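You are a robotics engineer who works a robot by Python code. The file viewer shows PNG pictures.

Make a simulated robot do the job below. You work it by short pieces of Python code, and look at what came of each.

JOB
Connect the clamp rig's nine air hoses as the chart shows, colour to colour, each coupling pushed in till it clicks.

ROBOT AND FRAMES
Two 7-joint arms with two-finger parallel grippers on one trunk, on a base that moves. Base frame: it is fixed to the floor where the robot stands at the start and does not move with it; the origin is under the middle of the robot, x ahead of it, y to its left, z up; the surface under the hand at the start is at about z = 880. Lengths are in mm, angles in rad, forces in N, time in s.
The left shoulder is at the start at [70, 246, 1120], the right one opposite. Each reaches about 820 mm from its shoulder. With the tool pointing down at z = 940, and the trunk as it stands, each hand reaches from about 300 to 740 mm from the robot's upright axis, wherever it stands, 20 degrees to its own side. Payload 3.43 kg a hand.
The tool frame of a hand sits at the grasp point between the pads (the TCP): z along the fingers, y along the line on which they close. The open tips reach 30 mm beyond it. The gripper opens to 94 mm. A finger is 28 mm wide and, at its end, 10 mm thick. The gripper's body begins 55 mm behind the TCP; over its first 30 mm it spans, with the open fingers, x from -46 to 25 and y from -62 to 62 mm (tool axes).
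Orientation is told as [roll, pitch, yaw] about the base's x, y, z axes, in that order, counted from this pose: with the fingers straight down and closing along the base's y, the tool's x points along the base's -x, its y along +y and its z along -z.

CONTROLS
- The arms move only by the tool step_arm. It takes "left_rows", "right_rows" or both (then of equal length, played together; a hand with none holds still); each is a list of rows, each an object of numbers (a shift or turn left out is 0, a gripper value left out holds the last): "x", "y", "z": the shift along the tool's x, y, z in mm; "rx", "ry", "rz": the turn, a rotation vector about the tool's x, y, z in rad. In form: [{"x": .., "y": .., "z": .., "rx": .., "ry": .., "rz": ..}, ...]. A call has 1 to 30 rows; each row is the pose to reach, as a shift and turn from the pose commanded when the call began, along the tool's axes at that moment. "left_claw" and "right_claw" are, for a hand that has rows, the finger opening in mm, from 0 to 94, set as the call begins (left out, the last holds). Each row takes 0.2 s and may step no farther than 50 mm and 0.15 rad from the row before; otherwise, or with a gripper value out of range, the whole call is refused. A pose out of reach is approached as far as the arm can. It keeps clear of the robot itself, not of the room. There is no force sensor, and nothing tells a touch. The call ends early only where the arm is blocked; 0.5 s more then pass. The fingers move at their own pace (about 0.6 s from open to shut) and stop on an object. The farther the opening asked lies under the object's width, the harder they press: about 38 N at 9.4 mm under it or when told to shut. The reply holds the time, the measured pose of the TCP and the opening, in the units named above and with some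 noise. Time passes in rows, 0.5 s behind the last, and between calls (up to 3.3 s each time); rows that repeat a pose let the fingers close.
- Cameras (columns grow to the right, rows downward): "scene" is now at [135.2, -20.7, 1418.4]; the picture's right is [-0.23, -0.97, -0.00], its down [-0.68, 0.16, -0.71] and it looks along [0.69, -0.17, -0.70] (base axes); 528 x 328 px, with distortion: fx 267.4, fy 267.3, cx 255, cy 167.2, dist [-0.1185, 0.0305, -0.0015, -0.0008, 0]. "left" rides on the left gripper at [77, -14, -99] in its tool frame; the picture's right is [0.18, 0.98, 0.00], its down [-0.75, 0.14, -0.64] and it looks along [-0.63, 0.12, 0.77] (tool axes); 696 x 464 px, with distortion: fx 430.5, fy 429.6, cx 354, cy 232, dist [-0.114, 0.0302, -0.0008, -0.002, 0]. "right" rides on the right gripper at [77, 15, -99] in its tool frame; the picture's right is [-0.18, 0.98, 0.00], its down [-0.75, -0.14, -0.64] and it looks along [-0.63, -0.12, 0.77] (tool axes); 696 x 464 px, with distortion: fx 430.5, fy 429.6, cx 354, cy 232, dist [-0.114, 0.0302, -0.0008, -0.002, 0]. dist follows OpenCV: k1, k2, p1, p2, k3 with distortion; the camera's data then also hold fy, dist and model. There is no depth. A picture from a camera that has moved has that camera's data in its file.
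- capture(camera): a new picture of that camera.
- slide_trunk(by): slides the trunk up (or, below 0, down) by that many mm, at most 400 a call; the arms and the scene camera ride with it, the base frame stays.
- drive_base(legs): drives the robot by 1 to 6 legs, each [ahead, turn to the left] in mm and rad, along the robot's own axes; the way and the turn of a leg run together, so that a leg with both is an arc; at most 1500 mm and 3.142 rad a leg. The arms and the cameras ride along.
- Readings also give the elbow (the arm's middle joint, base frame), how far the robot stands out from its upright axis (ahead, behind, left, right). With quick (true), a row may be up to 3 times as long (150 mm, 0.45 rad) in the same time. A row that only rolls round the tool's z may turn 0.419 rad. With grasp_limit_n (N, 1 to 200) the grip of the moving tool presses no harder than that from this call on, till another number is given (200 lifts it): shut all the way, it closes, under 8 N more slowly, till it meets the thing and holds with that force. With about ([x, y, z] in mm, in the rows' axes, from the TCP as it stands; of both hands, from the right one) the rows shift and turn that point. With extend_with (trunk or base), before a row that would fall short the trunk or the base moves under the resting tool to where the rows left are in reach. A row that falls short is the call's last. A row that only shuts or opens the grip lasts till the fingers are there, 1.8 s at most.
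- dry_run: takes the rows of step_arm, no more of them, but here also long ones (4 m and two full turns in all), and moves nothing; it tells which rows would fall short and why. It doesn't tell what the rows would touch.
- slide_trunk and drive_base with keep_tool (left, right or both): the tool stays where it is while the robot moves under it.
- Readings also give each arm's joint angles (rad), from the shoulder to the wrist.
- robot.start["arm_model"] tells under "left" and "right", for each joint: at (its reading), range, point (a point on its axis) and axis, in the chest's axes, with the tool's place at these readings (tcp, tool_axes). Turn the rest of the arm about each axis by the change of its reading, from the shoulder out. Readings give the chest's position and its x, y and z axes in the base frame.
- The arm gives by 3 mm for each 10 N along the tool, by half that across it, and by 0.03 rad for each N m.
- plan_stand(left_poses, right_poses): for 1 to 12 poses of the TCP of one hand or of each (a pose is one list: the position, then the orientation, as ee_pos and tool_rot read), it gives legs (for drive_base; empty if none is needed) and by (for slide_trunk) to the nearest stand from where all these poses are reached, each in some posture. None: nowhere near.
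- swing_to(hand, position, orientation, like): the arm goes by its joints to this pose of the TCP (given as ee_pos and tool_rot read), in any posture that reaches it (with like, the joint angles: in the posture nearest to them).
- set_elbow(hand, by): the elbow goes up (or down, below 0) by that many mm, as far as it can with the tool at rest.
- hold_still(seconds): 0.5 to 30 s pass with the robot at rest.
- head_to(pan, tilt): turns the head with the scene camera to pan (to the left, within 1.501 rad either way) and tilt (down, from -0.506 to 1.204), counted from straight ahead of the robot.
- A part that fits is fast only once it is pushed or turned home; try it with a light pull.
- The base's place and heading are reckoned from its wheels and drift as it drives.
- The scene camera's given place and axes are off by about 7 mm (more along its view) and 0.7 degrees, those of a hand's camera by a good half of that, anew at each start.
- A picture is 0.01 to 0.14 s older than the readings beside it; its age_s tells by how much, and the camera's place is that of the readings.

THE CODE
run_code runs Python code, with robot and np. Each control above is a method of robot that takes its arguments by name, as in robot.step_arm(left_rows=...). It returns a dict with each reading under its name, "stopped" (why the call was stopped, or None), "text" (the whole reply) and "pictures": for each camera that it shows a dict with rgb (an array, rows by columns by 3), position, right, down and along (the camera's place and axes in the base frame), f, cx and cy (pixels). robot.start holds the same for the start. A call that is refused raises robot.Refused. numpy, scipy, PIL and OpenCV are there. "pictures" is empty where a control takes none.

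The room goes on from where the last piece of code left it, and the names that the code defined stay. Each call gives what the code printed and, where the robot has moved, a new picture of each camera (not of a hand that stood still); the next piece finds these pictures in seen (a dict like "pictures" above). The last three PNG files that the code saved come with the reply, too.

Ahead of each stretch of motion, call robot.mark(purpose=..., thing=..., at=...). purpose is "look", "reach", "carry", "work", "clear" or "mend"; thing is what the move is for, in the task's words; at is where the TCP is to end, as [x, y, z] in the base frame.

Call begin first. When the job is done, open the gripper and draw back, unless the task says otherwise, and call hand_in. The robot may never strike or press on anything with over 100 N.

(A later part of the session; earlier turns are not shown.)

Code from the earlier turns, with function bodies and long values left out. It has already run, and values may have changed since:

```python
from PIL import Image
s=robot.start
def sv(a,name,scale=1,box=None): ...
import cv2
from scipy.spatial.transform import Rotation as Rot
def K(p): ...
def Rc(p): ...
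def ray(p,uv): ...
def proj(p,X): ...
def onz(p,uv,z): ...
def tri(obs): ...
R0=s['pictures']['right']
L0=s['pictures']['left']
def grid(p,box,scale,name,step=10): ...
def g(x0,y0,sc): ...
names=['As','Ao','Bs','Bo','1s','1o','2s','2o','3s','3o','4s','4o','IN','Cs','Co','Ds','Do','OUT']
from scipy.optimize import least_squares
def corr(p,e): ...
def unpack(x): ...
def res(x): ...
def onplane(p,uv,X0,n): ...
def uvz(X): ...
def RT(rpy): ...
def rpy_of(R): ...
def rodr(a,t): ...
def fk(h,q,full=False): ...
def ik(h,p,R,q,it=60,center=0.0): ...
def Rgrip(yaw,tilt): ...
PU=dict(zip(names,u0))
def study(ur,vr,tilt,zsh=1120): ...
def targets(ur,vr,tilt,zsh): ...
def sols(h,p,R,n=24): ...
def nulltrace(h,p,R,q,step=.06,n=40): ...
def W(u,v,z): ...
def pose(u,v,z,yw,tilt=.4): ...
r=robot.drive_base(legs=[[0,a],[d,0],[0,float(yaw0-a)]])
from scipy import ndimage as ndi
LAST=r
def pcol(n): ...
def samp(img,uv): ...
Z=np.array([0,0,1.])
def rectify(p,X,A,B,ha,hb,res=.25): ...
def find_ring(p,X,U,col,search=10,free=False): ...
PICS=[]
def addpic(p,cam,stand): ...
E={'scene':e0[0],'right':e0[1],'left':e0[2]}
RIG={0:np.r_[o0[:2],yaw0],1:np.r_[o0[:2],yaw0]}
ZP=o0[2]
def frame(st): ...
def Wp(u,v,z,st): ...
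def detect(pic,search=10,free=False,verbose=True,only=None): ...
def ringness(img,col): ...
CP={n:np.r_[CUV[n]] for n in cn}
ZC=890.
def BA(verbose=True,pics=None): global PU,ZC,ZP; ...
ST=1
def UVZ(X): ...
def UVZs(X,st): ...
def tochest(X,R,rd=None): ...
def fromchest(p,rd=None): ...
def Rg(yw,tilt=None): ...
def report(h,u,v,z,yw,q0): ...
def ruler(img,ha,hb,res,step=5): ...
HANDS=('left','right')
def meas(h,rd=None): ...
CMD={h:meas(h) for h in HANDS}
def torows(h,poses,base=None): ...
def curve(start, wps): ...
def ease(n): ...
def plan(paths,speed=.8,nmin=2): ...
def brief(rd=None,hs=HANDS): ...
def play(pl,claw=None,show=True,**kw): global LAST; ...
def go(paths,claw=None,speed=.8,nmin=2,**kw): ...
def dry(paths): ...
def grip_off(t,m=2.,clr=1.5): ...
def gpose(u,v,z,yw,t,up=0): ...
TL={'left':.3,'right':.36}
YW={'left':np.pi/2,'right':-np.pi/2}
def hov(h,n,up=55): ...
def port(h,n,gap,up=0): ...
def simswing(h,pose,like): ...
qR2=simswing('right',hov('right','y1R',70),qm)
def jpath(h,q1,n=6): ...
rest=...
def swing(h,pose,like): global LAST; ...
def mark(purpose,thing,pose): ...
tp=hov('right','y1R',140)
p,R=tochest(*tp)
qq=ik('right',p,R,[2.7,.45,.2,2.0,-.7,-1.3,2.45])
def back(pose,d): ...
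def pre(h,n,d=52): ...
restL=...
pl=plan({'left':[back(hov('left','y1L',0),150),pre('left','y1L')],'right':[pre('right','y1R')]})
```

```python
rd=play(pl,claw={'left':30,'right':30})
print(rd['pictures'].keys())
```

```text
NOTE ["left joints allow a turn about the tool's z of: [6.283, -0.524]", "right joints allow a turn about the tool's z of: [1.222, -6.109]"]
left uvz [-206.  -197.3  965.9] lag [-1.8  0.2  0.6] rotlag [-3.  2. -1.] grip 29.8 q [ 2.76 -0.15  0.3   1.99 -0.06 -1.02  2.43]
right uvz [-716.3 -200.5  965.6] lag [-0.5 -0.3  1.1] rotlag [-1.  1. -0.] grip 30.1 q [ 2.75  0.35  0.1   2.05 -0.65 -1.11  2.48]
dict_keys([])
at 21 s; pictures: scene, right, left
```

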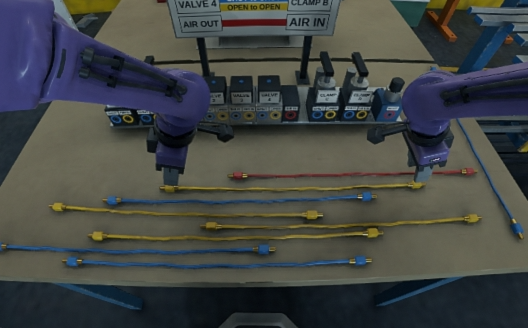

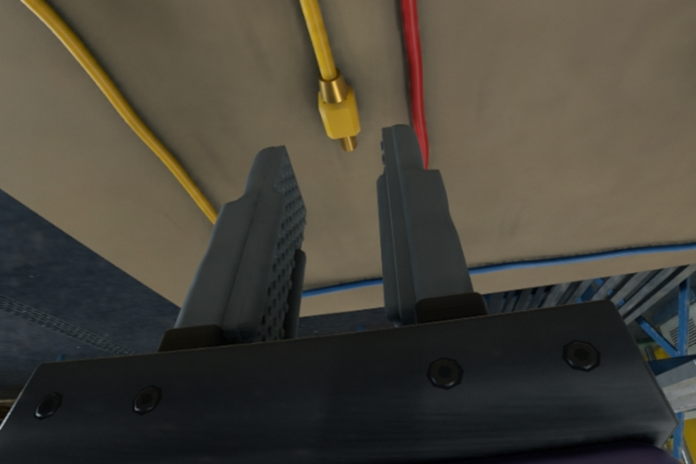

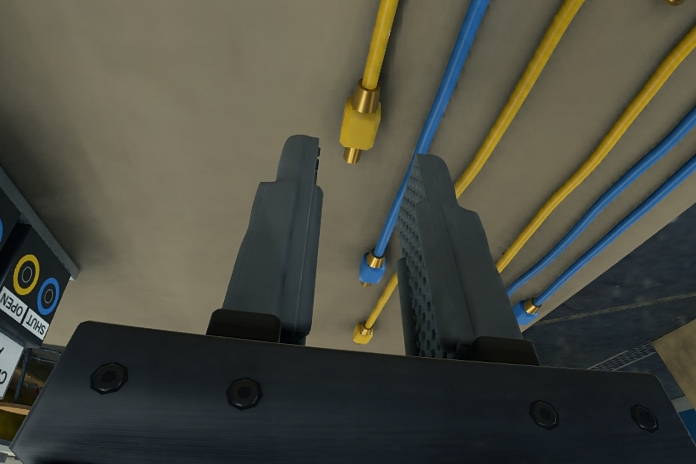

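```python
MNT={}
for h,pp in(('left',L0),('right',R0)):
    p,R=meas(h,s);MNT[h]=(R.T@(pp['position']-p),R.T@Rc(pp));print(h,MNT[h][0],MNT[h][1].T.round(4).tolist())
def toolof(h,pic):
    R=Rc(pic)@MNT[h][1].T;return pic['position']-R@MNT[h][0],R
for h in HANDS:
    p,R=toolof(h,seen[h]);print(h,UVZ(p),UVZ(meas(h)[0]),UVZ(CMD[h][0]),Rot.from_matrix(R@meas(h)[1].T).as_rotvec()*1000)
from scipy.spatial import ConvexHull
def sph(n=120):
    i=np.arange(n)+.5;ph=np.arccos(1-2*i/n);th=np.pi*(1+5**.5)*i
    return np.r_[np.c_[np.cos(th)*np.sin(ph),np.sin(th)*np.sin(ph),np.cos(ph)],np.eye(3),-np.eye(3)]
def circ(x,r,n=32):
    t=np.linspace(0,2*np.pi,n,endpoint=False);return np.c_[np.full(n,x),r*np.cos(t),r*np.sin(t)]
DIM=dict(L=11.,W=8.,r=2.5,N=24.,RN=4.,F=21.,RF0=5.2,RF1=4.2)
def parts(D=None):
    D=D or DIM;S_=sph();c=np.array([D['L'],D['W'],D['W']])-D['r']
    body=np.concatenate([S_[(S_*sg>=0).all(1)]*D['r']+c*sg for sg in np.array([[i,j,k] for i in(-1,1) for j in(-1,1) for k in(-1,1)])])
    return dict(body=body,nip=np.r_[circ(D['L'],D['RN']),circ(D['N']-.6,D['RN']),circ(D['N'],D['RN']-.6)],fer=np.r_[circ(-D['L'],D['RF0']),circ(-D['F'],D['RF1'])])
PARTS=parts()
def hulls(p,C,Rm,P=None):
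    out={}
    for k,pts in (P or PARTS).items():
        uv=proj(p,C+pts@Rm.T);hv=ConvexHull(uv).vertices;out[k]=(uv[hv],pts[hv])
    return out
def overlay(p,polys,center,half=60,sc=6,pts=()):
    x0,y0=int(center[0])-half,int(center[1])-half
    M=np.array([[sc,0,(-x0+.5)*sc-.5],[0,sc,(-y0+.5)*sc-.5]],float)
    im=cv2.warpAffine(p['rgb'],M,(2*half*sc,2*half*sc),flags=cv2.INTER_CUBIC)
    im=(255*(im/255.)**.75).astype('u1')
    for poly,col in polys:
        q=(np.array(poly)@M[:,:2].T+M[:,2]);cv2.polylines(im,[(q*16).astype('i4')],True,col,1,cv2.LINE_AA,4)
    for uv,col in pts:
        q=np.array(uv)@M[:,:2].T+M[:,2];cv2.circle(im,(int(q[0]*16),int(q[1]*16)),24,col,-1,cv2.LINE_AA,4)
    return im
def fingerpolys(h,pic,w):
    p=corr(pic,E[h]);t,R=toolof(h,pic);out=[]
    for sg in(-1,1):
        a=np.array([[14,sg*w/2,-20],[14,sg*w/2,30],[-14,sg*w/2,30],[-14,sg*w/2,-20]]);out.append((proj(p,t+a@R.T),(0,255,0)))
        a=np.array([[14,sg*w/2,15],[14,sg*w/2,30],[14,sg*(w/2+10),30],[14,sg*(w/2+10),15]]);out.append((proj(p,t+a@R.T),(0,255,0)))
    return out
def Rz(a): return rodr(Z,a)
T=[]
for h,n in(('left','y1L'),('right','y1R')):
    p=corr(seen[h],E[h]);C=Wp(*CP[n],ZC,ST);H=hulls(p,C,Rz(RIG[ST][2]+YW[h]))
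    T.append(overlay(p,[(v[0],(255,0,255)) for v in H.values()]+fingerpolys(h,seen[h],30),proj(p,C)+[0,45],95,4))
Image.fromarray(np.hstack(T)).save('a.png')
```

```text
left [ 75.2  -14.9  -98.64] [[0.1846, 0.9828, 0.0003], [-0.7528, 0.1416, -0.6428], [-0.6318, 0.1184, 0.766]]
right [ 77.27  15.26 -99.17] [[-0.1849, 0.9828, 0.0], [-0.7535, -0.1418, -0.642], [-0.6309, -0.1187, 0.7667]]
left [-208.15 -197.16  964.09] [-206.02 -197.26  965.9 ] [-204.27 -197.48  965.29] [-2.12 -0.94 -0.48]
right [-713.76 -200.08  964.73] [-716.34 -200.51  965.6 ] [-715.79 -200.22  964.49] [ 0.   -0.14  1.87]
at 21 s; pictures: a.png
```

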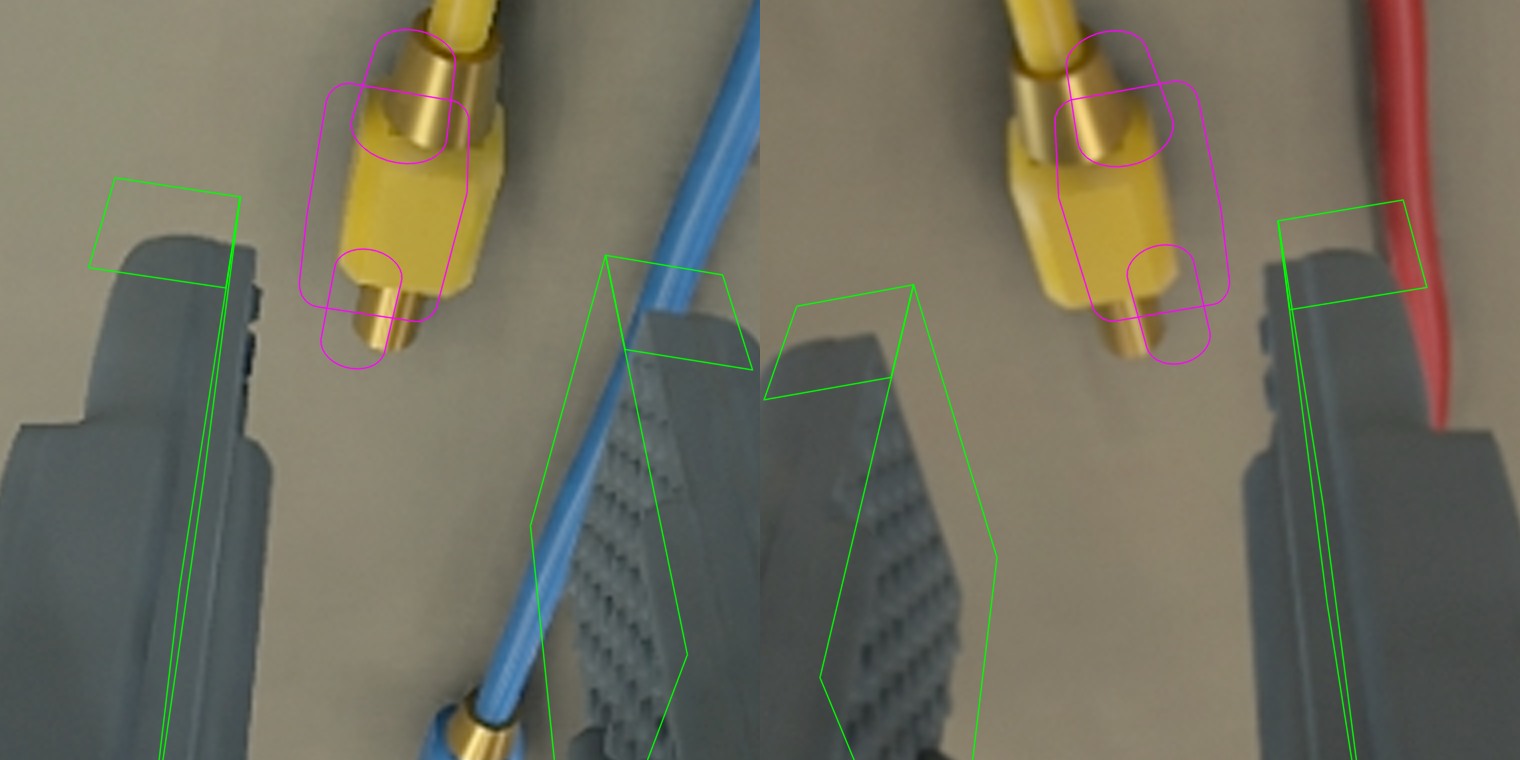

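```python
for i in range(3):
    for h in HANDS:
        c=robot.capture(camera=h);pp=c['pictures'][h]
        if i==0:print(c['text'],c['taken'])
        p,R=toolof(h,pp);print(h,UVZ(p),pp['position'],pp['along']*1000,pp['age_s'],np.abs(pp['rgb'].astype(int)-seen[h]['rgb']).mean())
print([(h,seen[h]['position']) for h in HANDS])
for j,h in((6,'right'),(7,'left')):
    p,R=meas(h,r);print(h,R.T@(PICS[j]['p']['position']-p),Rot.from_matrix(R.T@Rc(PICS[j]['p'])@MNT[h][1].T).as_rotvec()*1000)
for h in HANDS:
    p,R=meas(h);print(h,R.T@(seen[h]['position']-p))
    q=np.array(LAST[h+'_joint angles']);print('  fk',UVZ(fromchest(fk(h,q)[0])))
print(LAST['text'])
```

```text
taken 
left [-208.15 -197.16  964.09] [ 621.9 -199.4 1036.6] [ -43.4  834.6 -549.2] 0.05 3.9660900961157353
taken 
right [-713.76 -200.08  964.73] [ 592.8 -495.6 1030.2] [-194.  -847.3 -494.4] 0.051 6.415411547100013
left [-208.15 -197.16  964.09] [ 621.9 -199.4 1036.6] [ -43.4  834.6 -549.2] 0.05 3.302184486061567
right [-713.76 -200.08  964.73] [ 592.8 -495.6 1030.2] [-194.  -847.3 -494.4] 0.051 4.361475467366891
left [-208.15 -197.16  964.09] [ 621.9 -199.4 1036.6] [ -43.4  834.6 -549.2] 0.05 1.8112913281146783
right [-713.76 -200.08  964.73] [ 592.8 -495.6 1030.2] [-194.  -847.3 -494.4] 0.051 2.3427353762055754
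[('left', array([ 621.9, -199.4, 1036.6])), ('right', array([ 592.8, -495.6, 1030.2]))]
right [ 78.54  15.52 -99.82] [-0.3  -2.43  0.64]
left [ 76.19 -16.66 -99.28] [0.95 2.46 0.64]
left [ 77.57 -14.88 -97.71]
  fk [-205.69 -196.93  963.93]
right [ 80.02  15.47 -99.28]
  fk [-716.15 -200.32  964.17]
time_s: 20.8
left_ee_pos: [616.2, -95.7, 965.9]
left_tool_rot: [0.002, -0.297, 1.48]
left_grip_width: 29.8
left_joint angles: [2.756, -0.155, 0.297, 1.99, -0.058, -1.019, 2.428]
left_elbow: [385.4, -50.5, 1374.8]
right_ee_pos: [567.5, -603.7, 965.6]
right_tool_rot: [-0.001, -0.361, -1.66]
right_grip_width: 30.1
right_joint angles: [2.749, 0.349, 0.101, 2.049, -0.649, -1.11, 2.475]
right_elbow: [324.0, -580.0, 1360.7]
left joints allow a turn about the tool's z of: [6.283, -0.524]
right joints allow a turn about the tool's z of: [1.222, -6.109]
trunk travel left (down, up): [-700.0, 140.0]
robot x, y, heading: [162.1, -213.1, -0.112]
stands out: [506.0, 272.0, 309.0, 408.0]
chest position: [162.3, -217.8, 1119.8]
chest axes: [[0.9934, -0.1148, -0.0001], [0.1148, 0.9934, 0.0], [0.0001, 0.0, 1.0]]
head pan, tilt: [0.0, 0.948]
at 21 s; pictures: none, as the robot has not moved
```

```python
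def crop(p,c,half=30,sc=6,gam=.6):
    a=p['rgb'] if isinstance(p,dict) else p
    hx,hy=(half,half) if np.isscalar(half) else half
    x0,y0=int(c[0])-hx,int(c[1])-hy
    M=np.array([[sc,0,(-x0+.5)*sc-.5],[0,sc,(-y0+.5)*sc-.5]],float)
    im=cv2.warpAffine(a,M,(2*hx*sc,2*hy*sc),flags=cv2.INTER_CUBIC);im=(255*(im/255.)**gam).astype('u1')
    for x in range((x0+9)//10*10,x0+2*hx,10):
        X=int((x-x0+.5)*sc);cv2.line(im,(X,0),(X,8),(255,255,255),1);cv2.putText(im,str(x),(X-12,20),0,.38,(255,255,255),1)
    for y in range((y0+9)//10*10,y0+2*hy,10):
        Y=int((y-y0+.5)*sc);cv2.line(im,(0,Y),(8,Y),(255,255,255),1);cv2.putText(im,str(y),(10,Y+4),0,.38,(255,255,255),1)
    return im
H1={h:seen[h] for h in HANDS}
Image.fromarray(np.hstack([crop(L0,(210,170),(30,65)),crop(L0,(505,220),(35,65)),crop(R0,(200,215),(35,65)),crop(R0,(495,160),(30,65))])).save('a.png')
Image.fromarray(np.hstack([crop(H1['left'],(305,185),(30,65)),crop(H1['left'],(420,205),(35,65)),crop(H1['right'],(285,195),(35,65)),crop(H1['right'],(395,175),(30,65))])).save('b.png')
```

```text
at 21 s; pictures: a.png, b.png
```

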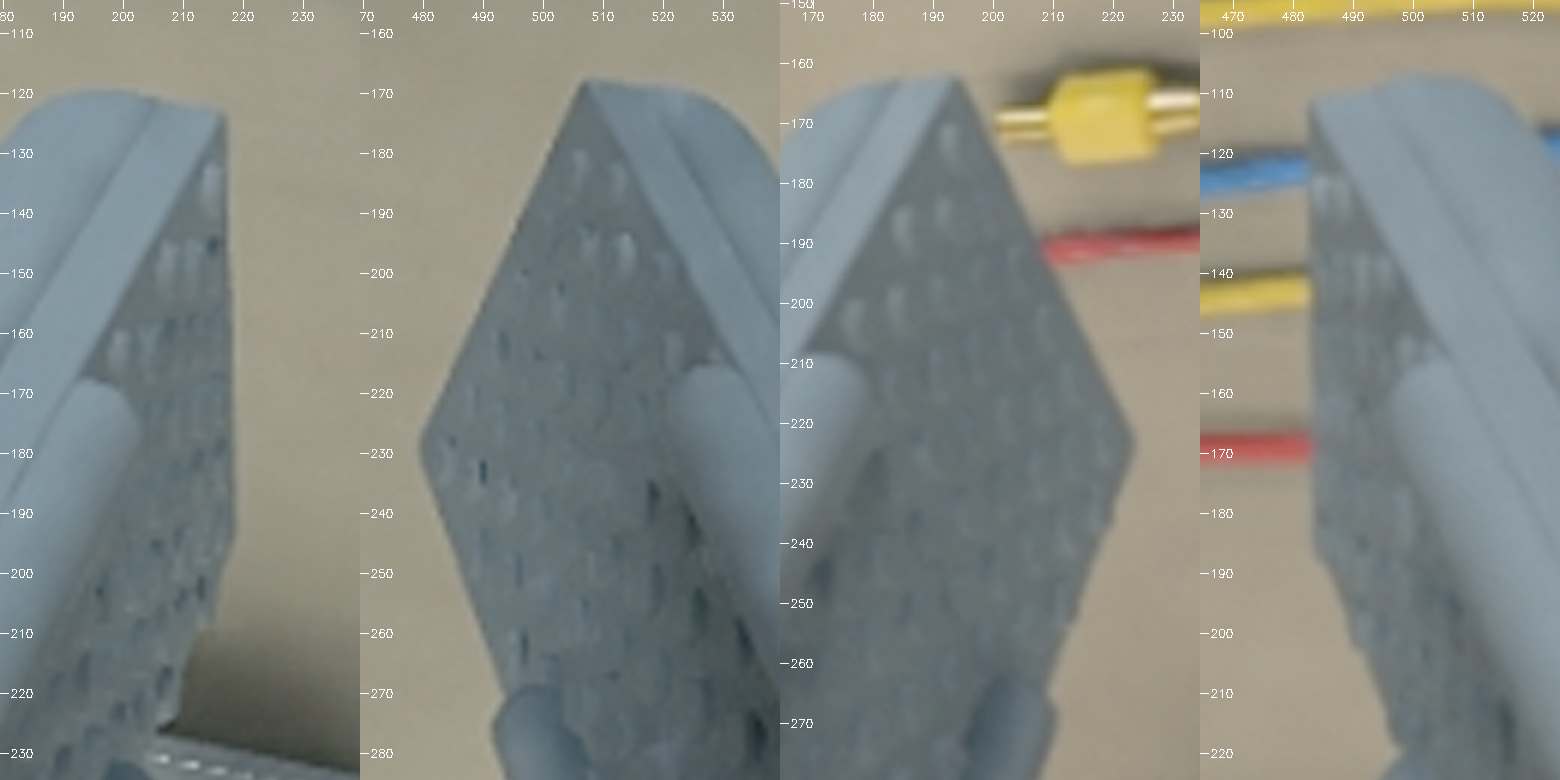

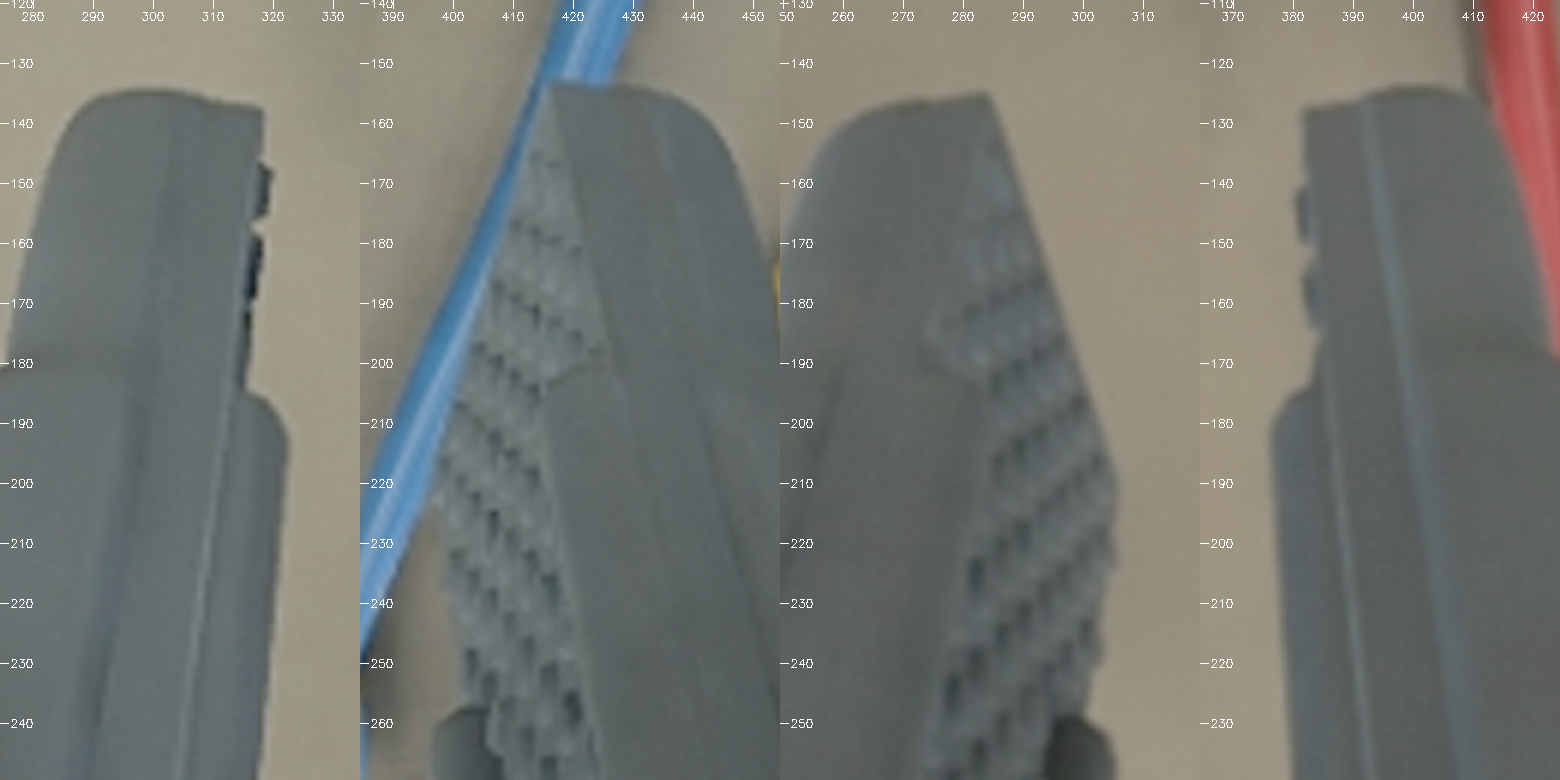

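```python
for h,sg in(('left',1),('right',-1)):
    Rm=np.array([[sg*.1848,.9828,0],[-.7530,sg*.1417,-.6426],[-.6314,sg*.1186,.7663]]).T;u_,_,vt=np.linalg.svd(Rm)
    MNT[h]=(np.array([77.,-14.5*sg,-99]),u_@vt)
def fuse(h,pic,rd):
    p1,R1=toolof(h,pic);p2,R2=meas(h,rd)
    p=.25*p1+.75*p2;R=Rot.from_rotvec(.25*Rot.from_matrix(R1@R2.T).as_rotvec()).as_matrix()@R2
    q=dict(pic);q['position']=p+R@MNT[h][0];q['right'],q['down'],q['along']=(R@MNT[h][1]).T;return q
def shot(h,n=1):
    ps=[robot.capture(camera=h)['pictures'][h] for i in range(n)];p=dict(ps[0])
    if n>1:p['rgb']=np.mean([a['rgb'] for a in ps],0).round().astype('u1')
    return fuse(h,p,LAST) if h!='scene' else p
for j,rd in((1,s),(2,s),(6,r),(7,r)): PICS[j]['p']=fuse(PICS[j]['cam'],PICS[j]['p'],rd)
FOBS={'left':[(94,-1,1,(217.2,122.8),.4),(94,-1,-1,(219,194),1.),(94,1,1,(507.2,167.5),.4),(94,1,-1,(479.2,229),.6),(30,-1,1,(318.3,137.3),.5),(30,1,1,(415.7,153),.5),(30,1,-1,(396.2,220),1.5)],
 'right':[(94,-1,1,(194.3,162),.4),(94,-1,-1,(224,223.3),.6),(94,1,1,(482.7,110.8),.4),(94,1,-1,(483.5,185.8),1.),(30,-1,1,(284.3,144.8),.5),(30,-1,-1,(306,210),1.2),(30,1,1,(381.5,127.3),.5)]}
def toolcam(h,e=None):
    q=dict(L0);q['position']=MNT[h][0];q['right'],q['down'],q['along']=MNT[h][1].T;return corr(q,E[h] if e is None else e)
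FG=np.array([13.,29,0])
def fres(eR,eL,fg):
    out=[]
    for h,e in(('right',eR),('left',eL)):
        p=toolcam(h,e);X=np.array([[sx*fg[0],sy*(w/2+fg[2]),fg[1]] for w,sy,sx,uv,sd in FOBS[h]])
        out.append(((proj(p,X)-np.array([o[3] for o in FOBS[h]]))/np.array([o[4] for o in FOBS[h]])[:,None]).ravel())
    return np.concatenate(out+[(fg-[13.5,29.5,0])/[2,1,1]])
sc6=np.array([1,1,1,.001,.001,.001])
f=least_squares(lambda x:np.r_[fres(x[:6]*sc6,x[6:12]*sc6,x[12:]),x[:12]/np.r_[2.5,2.5,3,5,5,5,2.5,2.5,3,5,5,5]],np.r_[np.zeros(12),FG])
print(f.cost,f.x[:12].reshape(2,6),f.x[12:]);print(np.sqrt(np.diag(np.linalg.inv(f.jac.T@f.jac))));print(f.fun[:28].round(1))
```

```text
15.968508924356652 [[ 4.43 -1.32  1.97  1.15 -1.42  3.8 ]
 [-1.35 -4.18  1.72  1.39 -6.79 12.01]] [13.78 28.62  1.01]
[0.63 0.84 0.82 4.49 3.99 1.87 0.63 0.84 0.82 4.49 3.99 1.83 0.09 0.9  0.12]
[-0.5 -0.9  0.2  0.8 -0.1  0.7 -0.2 -2.4  0.4 -0.1  0.1  0.6  0.3  0.7 -0.3 -0.4 -0.2 -0.1 -0.6  0.6 -0.5  0.8  0.5  0.2  0.9 -0.7  0.3 -1.3]
at 21 s; pictures: none, as the robot has not moved
```

```python
def BA(verbose=True,pics=None,nfev=15):
    global ZP,ZC,PU,FG
    pics=pics or PICS
    cams=['scene','right','left'];sts=sorted(RIG);pn=sorted({n for q in pics for n in q['pts']})
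    x0=np.r_[np.concatenate([E[c]/sc6 for c in cams]),np.concatenate([RIG[k]*[1,1,1000] for k in sts]),ZP,ZC,[PU[n] for n in names],np.concatenate([CP[n] for n in pn]),np.concatenate([q.get('dn',np.zeros(6)) for q in pics]),FG]
    i1=18;i2=i1+3*len(sts);i3=i2+2;i4=i3+18;i5=i4+2*len(pn)
    def picres(x,j):
        q=pics[j];e=x[6*cams.index(q['cam']):][:6]*sc6;dn=x[i5+6*j:i5+6*j+6]
        p=corr(q['p'],e+dn*sc6);rx,ry,a=x[i1+3*sts.index(q['stand']):][:3];a/=1000
        o=np.array([rx,ry,0]);U=np.array([-np.sin(a),np.cos(a),0]);V=np.array([np.cos(a),np.sin(a),0])
        X=[];uv=[];w=[]
        for n,d in q['rings'].items():
            if d['cov']<.45 or d['rms']>.4:continue
            X.append(o+U*x[i3+names.index(n)]+Z*x[i2]);uv.append(d['uv']);w.append((.3 if d['cov']>.8 else .8))
        for n,d in q['pts'].items():
            c=x[i4+2*pn.index(n):][:2];X.append(o+U*c[0]+V*c[1]+Z*x[i2+1]);uv.append(d);w.append(.8)
        out=((proj(p,np.array(X))-np.array(uv))/np.array(w)[:,None]).ravel() if X else np.zeros(0)
        return np.r_[out,dn/([1,1,1,2,2,2] if q['cam']=='scene' else [.5,.5,.5,1.3,1.3,1.3])]
    def pri(x): return np.r_[x[:18]/np.r_[5,5,7,8,8,8,3,3,3,6,6,6,3,3,3,6,6,6],x[i3]*10,(x[i2+1]-888)/4,fres(x[6:12]*sc6,x[12:18]*sc6,x[-3:])]
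    def fun(x): return np.concatenate([picres(x,j) for j in range(len(pics))]+[pri(x)])
    def jac(x):
        Js=[]
        for j,q in enumerate(pics):
            r0=picres(x,j);J=np.zeros((len(r0),len(x)))
            idx=list(range(6*cams.index(q['cam']),6*cams.index(q['cam'])+6))+list(range(i1+3*sts.index(q['stand']),i1+3*sts.index(q['stand'])+3))+[i2,i2+1]+[i3+names.index(n) for n in q['rings']]+[i4+2*pn.index(n)+k for n in q['pts'] for k in(0,1)]+list(range(i5+6*j,i5+6*j+6))
            for i in idx: y=x.copy();y[i]+=.01;J[:,i]=(picres(y,j)-r0)/.01
            Js.append(J)
        r0=pri(x);J=np.zeros((len(r0),len(x)))
        for i in list(range(18))+[i3,i2+1,-1,-2,-3]: y=x.copy();y[i]+=.01;J[:,i]=(pri(y)-r0)/.01
        return np.vstack(Js+[J])
    f=least_squares(fun,x0,jac,loss='soft_l1',f_scale=1.5,max_nfev=nfev,ftol=1e-5);x=f.x
    for i,c in enumerate(cams):E[c]=x[6*i:6*i+6]*sc6
    for i,k in enumerate(sts):RIG[k]=x[i1+3*i:i1+3*i+3]/[1,1,1000]
    ZP,ZC=x[i2:i2+2];PU=dict(zip(names,x[i3:i4]));FG=x[-3:]
    for i,n in enumerate(pn):CP[n]=x[i4+2*i:i4+2*i+2]
    for j,q in enumerate(pics):q['dn']=x[i5+6*j:i5+6*j+6]
    sd=np.sqrt(np.diag(np.linalg.pinv(f.jac.T@f.jac)))
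    if verbose:
        print('cost',round(f.cost,1),len(f.fun));print(x[:18].reshape(3,6))
        if verbose>1:print('sd',sd[:18].reshape(3,6));print('du',np.diff(x[i3:i4]))
        for i,k in enumerate(sts):
            if verbose>1 or k==ST:print('rig',k,RIG[k]*[1,1,1000],sd[i1+3*i:i1+3*i+3])
        print('ZP,ZC',x[i2:i2+2],sd[i2:i2+2],'FG',FG)
        for j,q in enumerate(pics):
            if verbose>1 or j>=len(pics)-2: print(j,q['cam'],'dn',q['dn'],'rms',np.sqrt(np.mean(picres(x,j)**2)).round(2))
BA(2)
def inside(poly,pts,m=0):
    c=poly.astype('f4');return np.array([cv2.pointPolygonTest(c,(float(a),float(b)),True)>-m for a,b in pts])
def contour(p,C,Rm,P=None,step=1.5):
    H=hulls(p,C,Rm,P);out=[]
    for k,(uv,m) in H.items():
        nx=np.roll(uv,-1,0);mx=np.roll(m,-1,0);L=np.linalg.norm(nx-uv,axis=1);cs_=np.r_[0,np.cumsum(L)]
        t=np.arange(0,cs_[-1],step);i=np.searchsorted(cs_,t,'right')-1;a=((t-cs_[i])/L[i])[:,None]
        q=uv[i]*(1-a)+nx[i]*a;M=m[i]*(1-a)+mx[i]*a;d=(nx-uv)[i]/L[i,None];n=np.c_[d[:,1],-d[:,0]]
        n*=np.sign(((q-uv.mean(0))*n).sum(1))[:,None];ok=np.ones(len(q),bool)
        for k2,(u2,_) in H.items():
            if k2!=k: ok&=~inside(u2,q,2.)
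        if k=='fer':ok&=(M[:,0]>-DIM['F']+.5)
        out.append((q[ok],n[ok],M[ok],np.full(ok.sum(),['body','nip','fer'].index(k))))
    return [np.concatenate(a) for a in zip(*out)]
def colscore(rgb,col):
    R,G,B=rgb[...,0],rgb[...,1],rgb[...,2];S=R+G+B+30
    return {'s':(B-R),'o':((R+G)/2-B),'r':(R-(G+B)/2)}[col]/S*3
def edges(p,q,n,kind,col,rng_):
    t=np.arange(-rng_-3,rng_+3.01,.25);rgb=samp(p['rgb'],q[:,None,:]+n[:,None,:]*t[None,:,None])
    sc=np.where((kind==0)[:,None],colscore(rgb,col),colscore(rgb,'o'))
    g=-ndi.gaussian_filter1d(sc,5,axis=1,order=1);g[:,:12]=0;g[:,-12:]=0
    i=g.argmax(1);off=np.zeros(len(q));ok=np.zeros(len(q),bool)
    for k in range(len(q)):
        a=rgb[k,max(i[k]-12,0):i[k]-6].mean(0) if i[k]>7 else rgb[k,0];b=rgb[k,i[k]+7:i[k]+13].mean(0) if i[k]+7<len(t) else rgb[k,-1];dd=a-b
        cl=col if kind[k]==0 else 'o'
        if colscore(a,cl)-colscore(b,cl)<.15 or np.linalg.norm(dd)<15:continue
        w=(rgb[k]-b)@dd/(dd@dd);x=np.where((w[:-1]>=.5)&(w[1:]<.5))[0]
        if not len(x):continue
        x=x[np.abs(x-i[k]).argmin()]
        if abs(x-i[k])>8:continue
        off[k]=t[x]+.25*(w[x]-.5)/(w[x]-w[x+1]);ok[k]=True
    return q+n*off[:,None],ok
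def fitc(p,posef,x0,col,sig,mask=None,ranges=(12,6,3,2),mu=None):
    x=np.array(x0,float);mu=x.copy() if mu is None else np.array(mu,float)
    for rg in ranges:
        C,Rm=posef(x);q,n,M,kind=contour(p,C,Rm);e,ok=edges(p,q,n,kind,col,rg)
        if mask is not None: ok&=~mask(e)
        def fun(y):
            C,Rm=posef(y);return np.r_[((proj(p,C+M[ok]@Rm.T)-e[ok])*n[ok]).sum(1)/1.,(y-mu)/sig]
        f=least_squares(fun,x,loss='cauchy' if rg<7 else 'soft_l1',f_scale=1.);x=f.x
    rs=f.fun[:ok.sum()]
    return dict(x=x,e=e[ok],rs=rs,kind=kind[ok],n=int(ok.sum()),N=len(q),rms=np.median(abs(rs)),pose=posef(x),M=M[ok],nrm=n[ok])
def showfit(p,F,extra=(),half=70,sc=5,off=(0,25)):
    H=hulls(p,*F['pose'])
    return overlay(p,[(v[0],(255,0,255)) for v in H.values()]+list(extra),proj(p,F['pose'][0])+off,half,sc,[(e,(0,255,255) if abs(r_)<1.5 else (255,0,0)) for e,r_ in zip(F['e'],F['rs'])])
def ccol(n): return {'r':'r','y':'o','b':'s'}[n[0]]
def fit_table(h,pic,n,yw,uv0=None,sig=(8,8,.15)):
    p=corr(pic,E[h]);uv0=CP[n] if uv0 is None else uv0
    return p,fitc(p,lambda x:(Wp(x[0],x[1],ZC,ST),Rz(RIG[ST][2]+x[2])),[uv0[0],uv0[1],yw],ccol(n),np.array(sig))
T=[];HP={}
for h,n in(('left','y1L'),('right','y1R')):
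    HP[h]=shot(h,3);p,F=fit_table(h,HP[h],n,YW[h]);print(h,CP[n],F['x'],F['n'],F['N'],F['rms'],[np.median(F['rs'][F['kind']==k]).round(2) for k in range(3)])
    T.append(showfit(p,F,fingerpolys(h,HP[h],30),55,7,(0,5)))
Image.fromarray(np.hstack(T)).save('a.png')
```

```text
cost 25.6 377
[[  2.91  -2.76   3.54 -10.9  -15.2   -2.24]
 [  5.15  -1.71   2.43   0.15  -6.24   3.8 ]
 [ -1.28  -3.96   2.13   4.65  -7.5   13.42]]
sd [[1.51 1.95 1.22 2.59 2.03 1.56]
 [0.26 0.73 0.85 2.69 1.68 1.27]
 [0.27 0.79 0.85 3.47 1.71 1.21]]
du [-33.98 -49.84 -33.97 -66.72 -34.17 -33.51 -34.32 -33.7  -34.1  -33.79 -34.18 -38.87 -69.86 -33.99 -49.87 -33.89 -76.88]
rig 0 [822.75  83.16 -92.57] [2.15 1.2  1.82]
rig 1 [827.85  86.64 -92.11] [1.72 1.64 1.71]
ZP,ZC [920.39 891.27] [1.6  1.59] FG [13.73 29.03  1.  ]
0 scene dn [ 0.1  -0.17  0.29 -0.5   0.08 -0.79] rms 0.37
1 right dn [-0.01 -0.05  0.2   0.25 -0.38 -0.13] rms 0.23
2 left dn [ 0.08 -0.09 -0.09  0.31 -0.2   0.15] rms 0.23
3 scene dn [ 0.02  0.03 -0.04 -0.13  0.12  0.  ] rms 0.15
4 scene dn [-0.02 -0.14 -0.15  0.02 -0.28  0.71] rms 0.22
5 scene dn [ 0.    0.17 -0.02  0.1  -0.52 -0.07] rms 0.25
6 right dn [-0.04  0.11 -0.1  -0.38  0.01  0.29] rms 0.27
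7 left dn [ 0.04  0.01  0.05 -0.1   0.27  0.21] rms 0.17
left [-174.02 -195.82] [-178.08 -194.11    1.58] 116 126 0.9535061052525471 [np.float64(1.6), np.float64(0.07), np.float64(1.95)]
right [-741.74 -198.65] [-737.16 -197.03   -1.6 ] 112 121 0.7320143133173866 [np.float64(1.41), np.float64(0.23), np.float64(1.96)]
at 21 s; pictures: a.png
```

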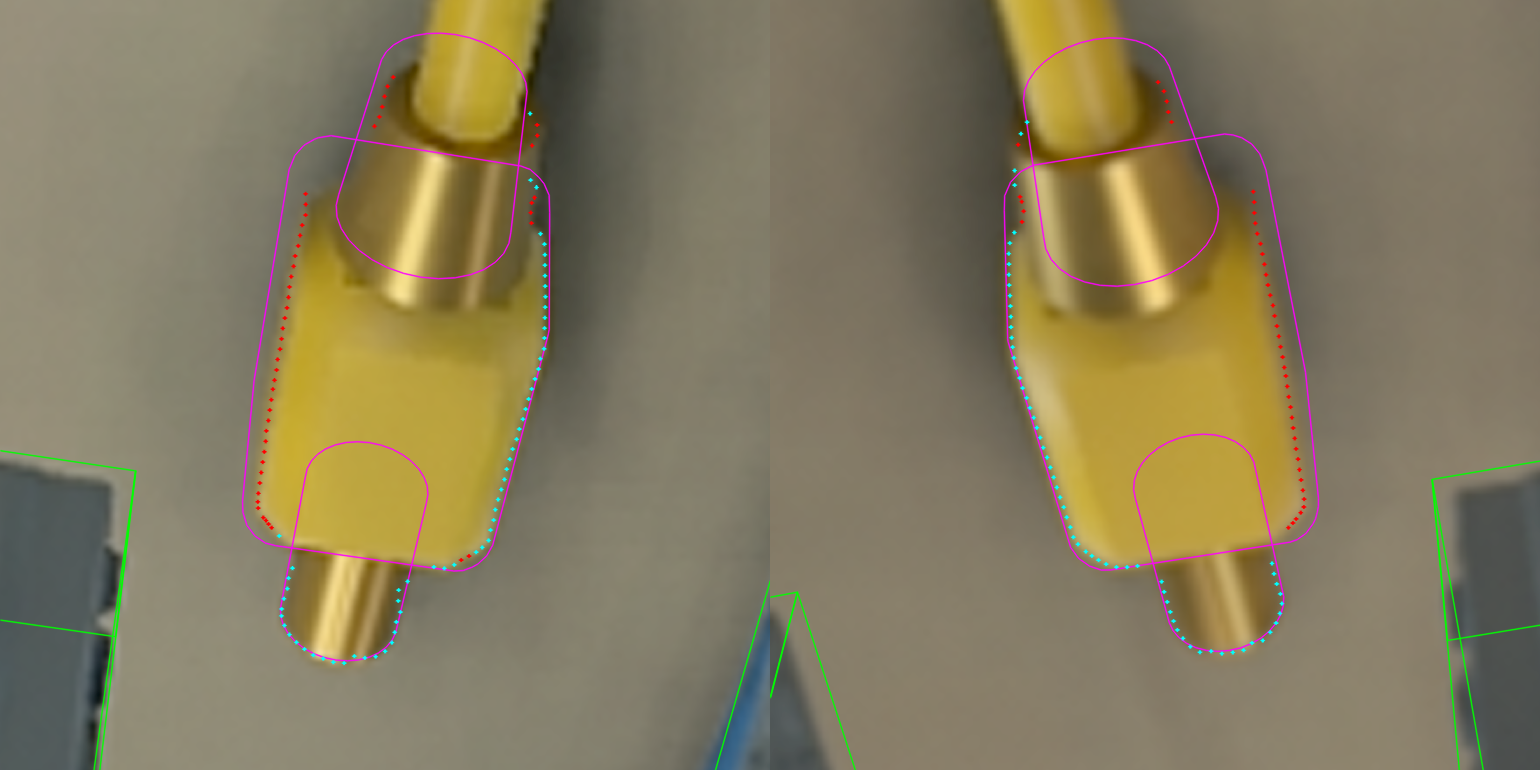

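```python
DIM.update(W=7.5,r=3.,L=11.,N=23.8,RN=4.,RF0=5.5,RF1=4.5,F=21.);PARTS=parts()
T=[]
for h,n in(('left','y1L'),('right','y1R')):
    p=corr(HP[h],E[h])
    F=fitc(p,lambda x:(Wp(x[0],x[1],x[3],ST),Rz(RIG[ST][2]+x[2])),[*CP[n],YW[h],888],'o',np.array([8,8,.15,5]))
    print(h,F['x'],F['rms'],[np.median(F['rs'][F['kind']==k]).round(2) for k in range(3)])
    T.append(showfit(p,F,(),55,7,(0,5)))
Image.fromarray(np.hstack(T)).save('a.png')
# refit the far pictures' couplings with the model
T=[]
for j in(1,2,6):
    q=PICS[j];p=corr(q['p'],E[q['cam']]+q['dn']*sc6);st=q['stand']
    for n in list(q['pts']):
        yw=np.pi if n=='b4N' else np.pi/2 if n[-1]=='L' else -np.pi/2
        F=fitc(p,lambda x:(Wp(x[0],x[1],ZC,st),Rz(RIG[st][2]+x[2])),[*CP[n],yw],ccol(n),np.array([5,5,.15]),ranges=(3,2,2))
        uv=proj(p,F['pose'][0]);print(j,n,(uv-q['pts'][n]).round(1),round(F['x'][2]-yw,3),F['n'],round(F['rms'],2),[np.median(F['rs'][F['kind']==k]).round(2) for k in range(3)])
        q['pts'][n]=uv;T.append(showfit(p,F,(),26,6,(0,0)))
T=T[:15];Image.fromarray(np.vstack([np.hstack(T[i:i+5]) for i in(0,5,10)])).save('b.png')
```

```text
left [-173.01 -195.25    1.56  886.88] 0.20105482506005712 [np.float64(-0.06), np.float64(-0.04), np.float64(-0.29)]
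right [-741.96 -198.29   -1.57  887.5 ] 0.21053855135917554 [np.float64(-0.15), np.float64(0.12), np.float64(0.14)]
1 rR [ 2.4 -0.1] 0.031 35 0.26 [np.float64(0.2), np.float64(0.63), np.float64(0.46)]
1 y1R [1.3 0.1] 0.02 39 0.23 [np.float64(0.21), np.float64(0.14), np.float64(0.4)]
1 y1L [-1.9  0.4] 0.004 40 0.23 [np.float64(0.21), np.float64(0.01), np.float64(0.91)]
1 b1R [2.3 0.3] 0.009 46 0.29 [np.float64(0.05), np.float64(0.49), np.float64(0.79)]
1 y2R [1.  0.5] -0.059 52 0.46 [np.float64(-0.05), np.float64(0.67), np.float64(1.11)]
1 y3R [ 3.1 -0. ] 0.019 43 0.21 [np.float64(0.02), np.float64(0.78), np.float64(0.85)]
1 y3L [-1.9  0.7] 0.011 50 0.22 [np.float64(0.05), np.float64(0.86), np.float64(0.76)]
1 y4R [1.7 0.3] -0.024 50 0.42 [np.float64(-0.19), np.float64(0.68), np.float64(1.05)]
1 b2R [0.2 0.6] 0.028 55 0.34 [np.float64(-0.07), np.float64(0.6), np.float64(1.19)]
1 b3R [0.7 0.3] -0.004 54 0.49 [np.float64(-0.23), np.float64(0.81), np.float64(1.38)]
1 b4N [1.1 0.4] -0.105 54 0.56 [np.float64(0.34), np.float64(0.69), np.float64(1.22)]
2 rL [0.9 0.6] 0.013 51 0.35 [np.float64(0.22), np.float64(1.02), np.float64(0.48)]
2 y1L [0.5 0.2] 0.024 52 0.44 [np.float64(0.24), np.float64(1.02), np.float64(1.71)]
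2 b1L [-0.8  0.1] -0.04 51 0.41 [np.float64(0.12), np.float64(0.58), np.float64(0.98)]
2 y2L [-1.5 -0.3] -0.017 47 0.27 [np.float64(0.12), np.float64(1.31), np.float64(0.83)]
2 y4L [-0.4 -0.8] -0.048 56 0.29 [np.float64(0.12), np.float64(0.27), np.float64(1.27)]
2 b2L [-3.1 -0.2] 0.021 42 0.14 [np.float64(-0.01), np.float64(1.36), np.float64(0.29)]
6 rR [ 1.2 -0.1] -0.004 49 0.28 [np.float64(0.1), np.float64(0.47), np.float64(0.85)]
6 y1R [ 0.5 -0.1] -0.017 58 0.39 [np.float64(-0.07), np.float64(0.76), np.float64(1.15)]
at 21 s; pictures: a.png, b.png
```

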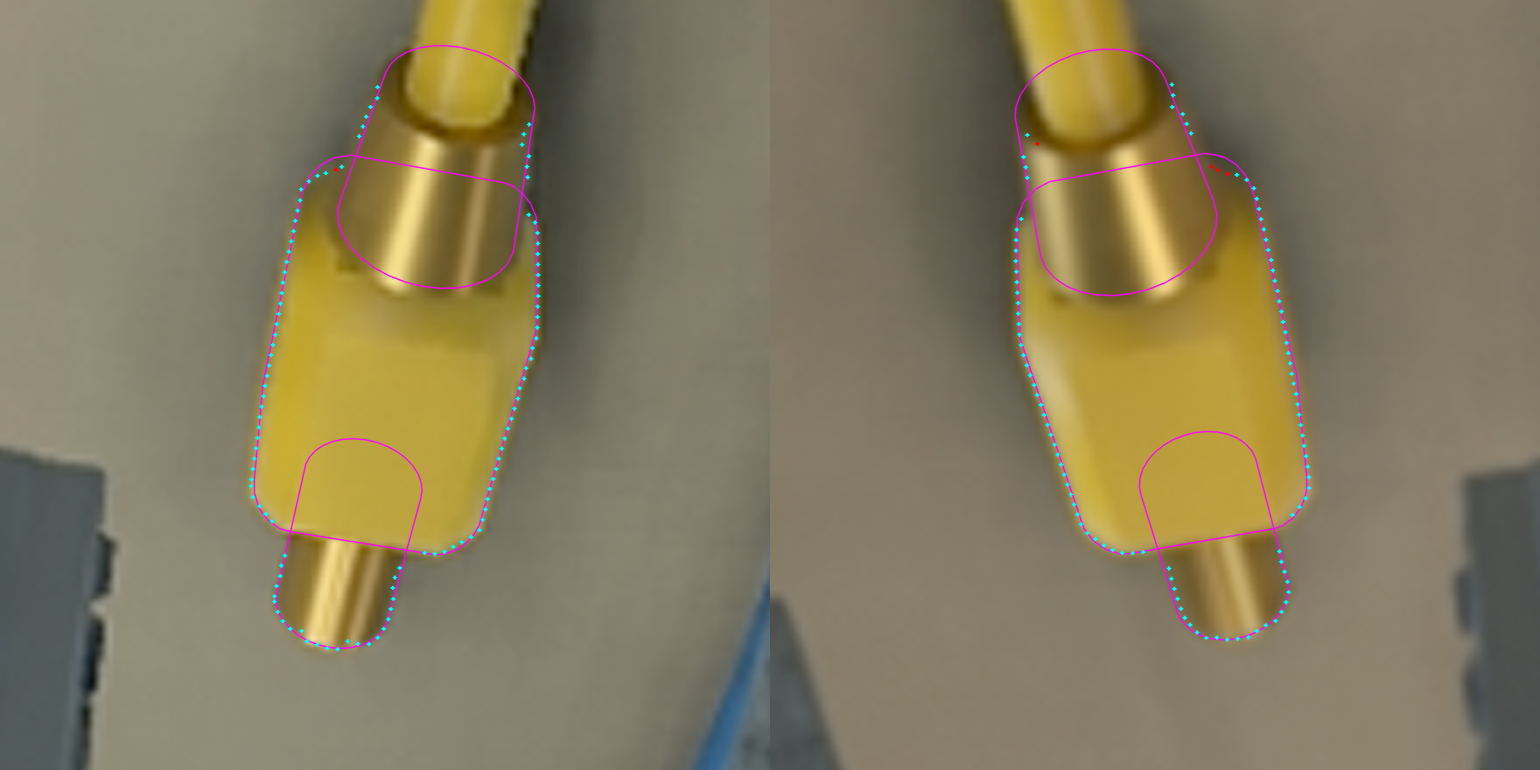

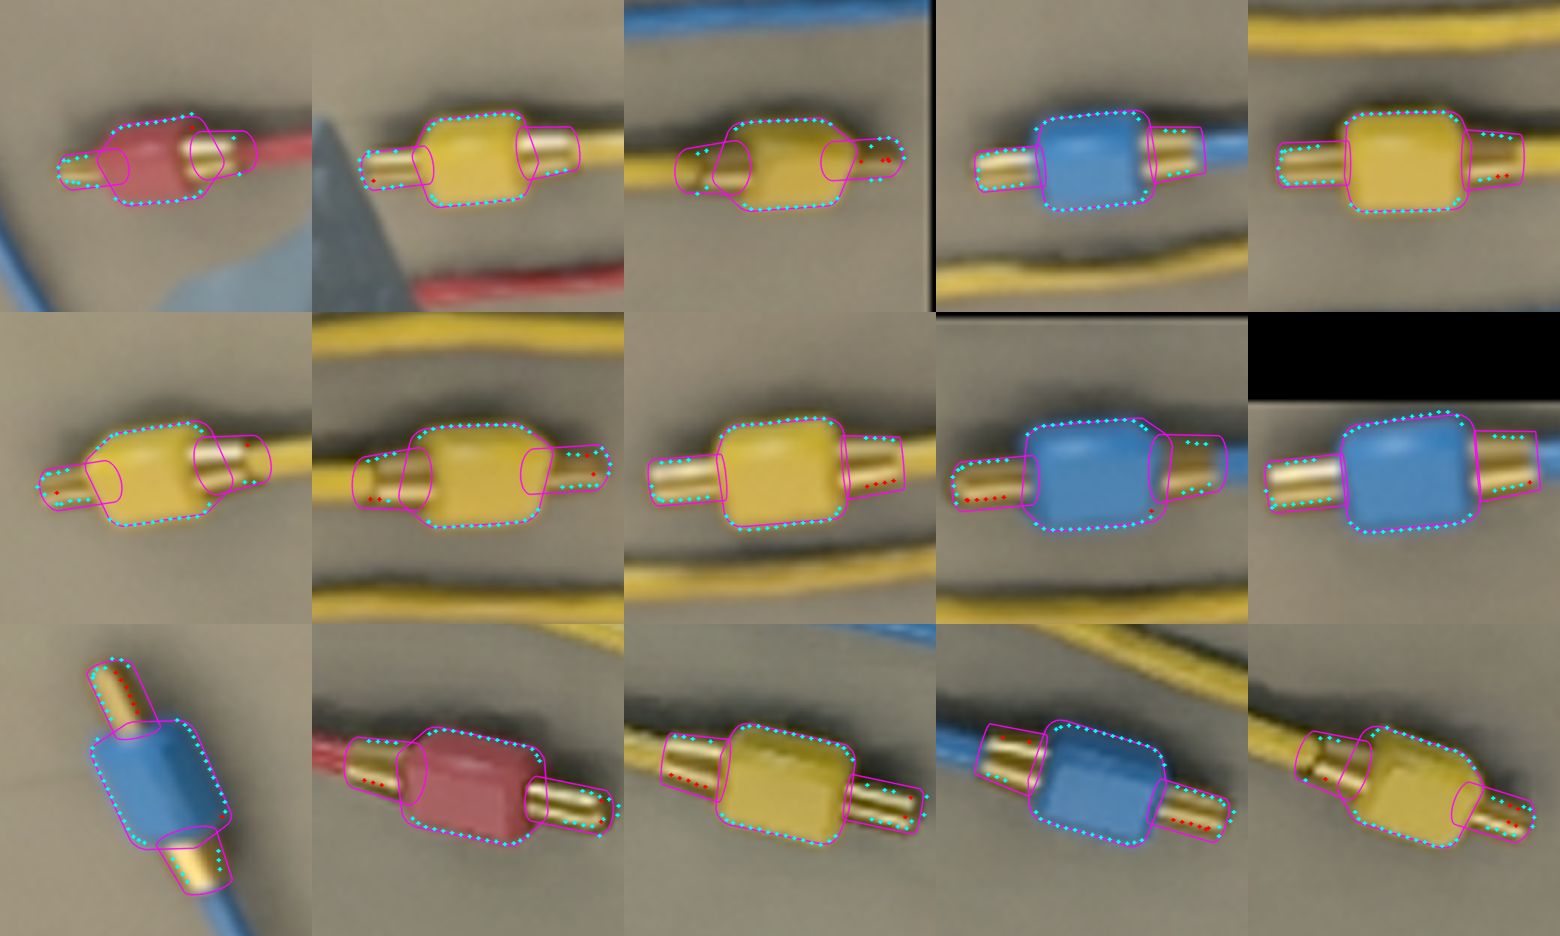

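```python
for h,n in(('left','y1L'),('right','y1R')):
    p=corr(HP[h],E[h])
    F=fitc(p,lambda x:(Wp(x[0],x[1],x[3],ST),Rz(RIG[ST][2]+x[2])),[*CP[n],YW[h],887.5],'o',np.array([8,8,.15,3]))
    q=addpic(HP[h],h,ST);q['pts'][n]=proj(p,F['pose'][0]);detect(q,8)
    if h=='left': pass
BA(2)
def grip_off(t,m=2.,clr=1.2): return 30*np.sin(t)+14*np.cos(t)+m-11,30*np.cos(t)+14*np.sin(t)+clr-7.5
for h,n in(('left','y1L'),('right','y1R')):
    p,F=fit_table(h,HP[h],n,YW[h]);print(h,F['x'],F['rms'],CP[n])
```

```text
left As [-0.3  -0.47] 176 1.0 0.05 [13.51  9.24]
left Ao [-0.26 -0.48] 180 1.0 0.07 [13.52  9.29]
cost 30.7 397
[[  2.9    0.82   4.93  -7.18 -15.58  -1.81]
 [  5.18  -1.65   2.65   0.83  -6.35   3.39]
 [ -1.38  -3.83   2.44   5.9   -6.82  13.43]]
sd [[1.51 1.83 1.16 2.44 2.03 1.51]
 [0.25 0.67 0.75 2.08 1.56 1.19]
 [0.26 0.69 0.75 2.42 1.62 1.13]]
du [-34.02 -49.83 -33.96 -66.76 -34.2  -33.5  -34.31 -33.7  -34.11 -33.79 -34.19 -38.87 -69.86 -34.   -49.9  -33.89 -77.02]
rig 0 [822.82  83.44 -91.99] [1.61 1.06 1.74]
rig 1 [827.56  86.78 -91.88] [0.99 1.26 1.4 ]
ZP,ZC [919.63 888.86] [1.19 1.09] FG [13.69 29.07  0.95]
0 scene dn [ 0.17 -0.03  0.79 -0.14  0.05 -1.02] rms 0.44
1 right dn [-0.01 -0.04  0.08  0.19 -0.24 -0.29] rms 0.31
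2 left dn [ 0.03  0.01 -0.07  0.15 -0.13  0.02] rms 0.23
3 scene dn [-0.01  0.06 -0.48 -0.41  0.32 -0.2 ] rms 0.27
4 scene dn [-0.08 -0.16 -0.33 -0.65 -0.67  1.73] rms 0.31
5 scene dn [ 0.02  0.16  0.16  0.83 -0.32 -0.45] rms 0.35
6 right dn [-0.07  0.05 -0.06 -0.19 -0.12  0.23] rms 0.2
7 left dn [ 0.01 -0.09  0.23  0.12  0.    0.18] rms 0.18
8 left dn [ 0.    0.18  0.11 -0.23  0.13  0.02] rms 0.17
9 right dn [ 0.02  0.17  0.05 -0.23  0.03 -0.  ] rms 0.17
left [-175.25 -194.75    1.56] 0.2055704867942424 [-174.43 -194.85]
right [-740.45 -197.94   -1.58] 0.15745842761216505 [-741.11 -198.01]
at 21 s; pictures: none, as the robot has not moved
```

```python
GP={};CW={}
for h,n in(('left','y1L'),('right','y1R')):
    p,F=fit_table(h,HP[h],n,YW[h]);CW[h]=F['x'];GP[h]=gpose(F['x'][0],F['x'][1],888.,F['x'][2],TL[h])
mark('reach','yellow hose, both couplings',GP['left'])
go({h:[back(GP[h],18),GP[h]] for h in HANDS},speed=.35)
def intool(h,pose,pic):
    t,R=toolof(h,pic);C,Rm=pose;return R.T@(C-t),R.T@Rm[:,0]
T=[]
for h,n in(('left','y1L'),('right','y1R')):
    pic=shot(h,2);p=corr(pic,E[h])
    F=fitc(p,lambda x:(Wp(x[0],x[1],x[3],ST),Rz(RIG[ST][2]+x[2])),[*CW[h],888.5],'o',np.array([4,4,.1,2]))
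    print(h,F['x'],F['rms'],F['n'],intool(h,F['pose'],pic))
    f_,d_=grip_off(TL[h]);print('  want',Rgrip(0,TL[h]).T@np.array([f_,0,-d_]))
    T.append(showfit(p,F,fingerpolys(h,pic,30),75,5,(0,5)))
Image.fromarray(np.hstack(T)).save('a.png')
```

```text
NOTE ["left joints allow a turn about the tool's z of: [6.283, -0.349]", "right joints allow a turn about the tool's z of: [1.396, -5.934]"]
left uvz [-187.9 -192.2  913.5] lag [ 0.6  2.6 -1. ] rotlag [-3.  2. -0.] grip 29.8 q [ 2.64 -0.18  0.25  2.01 -0.14 -0.85  2.41]
right uvz [-725.4 -197.5  915. ] lag [0.4 0.3 0.3] rotlag [-1.  0. -0.] grip 30.1 q [ 2.63  0.36  0.06  2.05 -0.79 -0.98  2.52]
left [-172.77 -194.05    1.56  886.44] 0.24141378313527645 125 (array([-6.88,  1.74, 30.63]), array([-0.96,  0.  ,  0.29]))
  want [-4.82  0.   29.23]
right [-742.3  -197.5    -1.58  887.04] 0.34203142559424987 121 (array([-6.07,  0.32, 32.13]), array([-0.94, -0.  ,  0.35]))
  want [-4.32  0.   30.16]
at 23 s; pictures: scene, right, left, a.png
```

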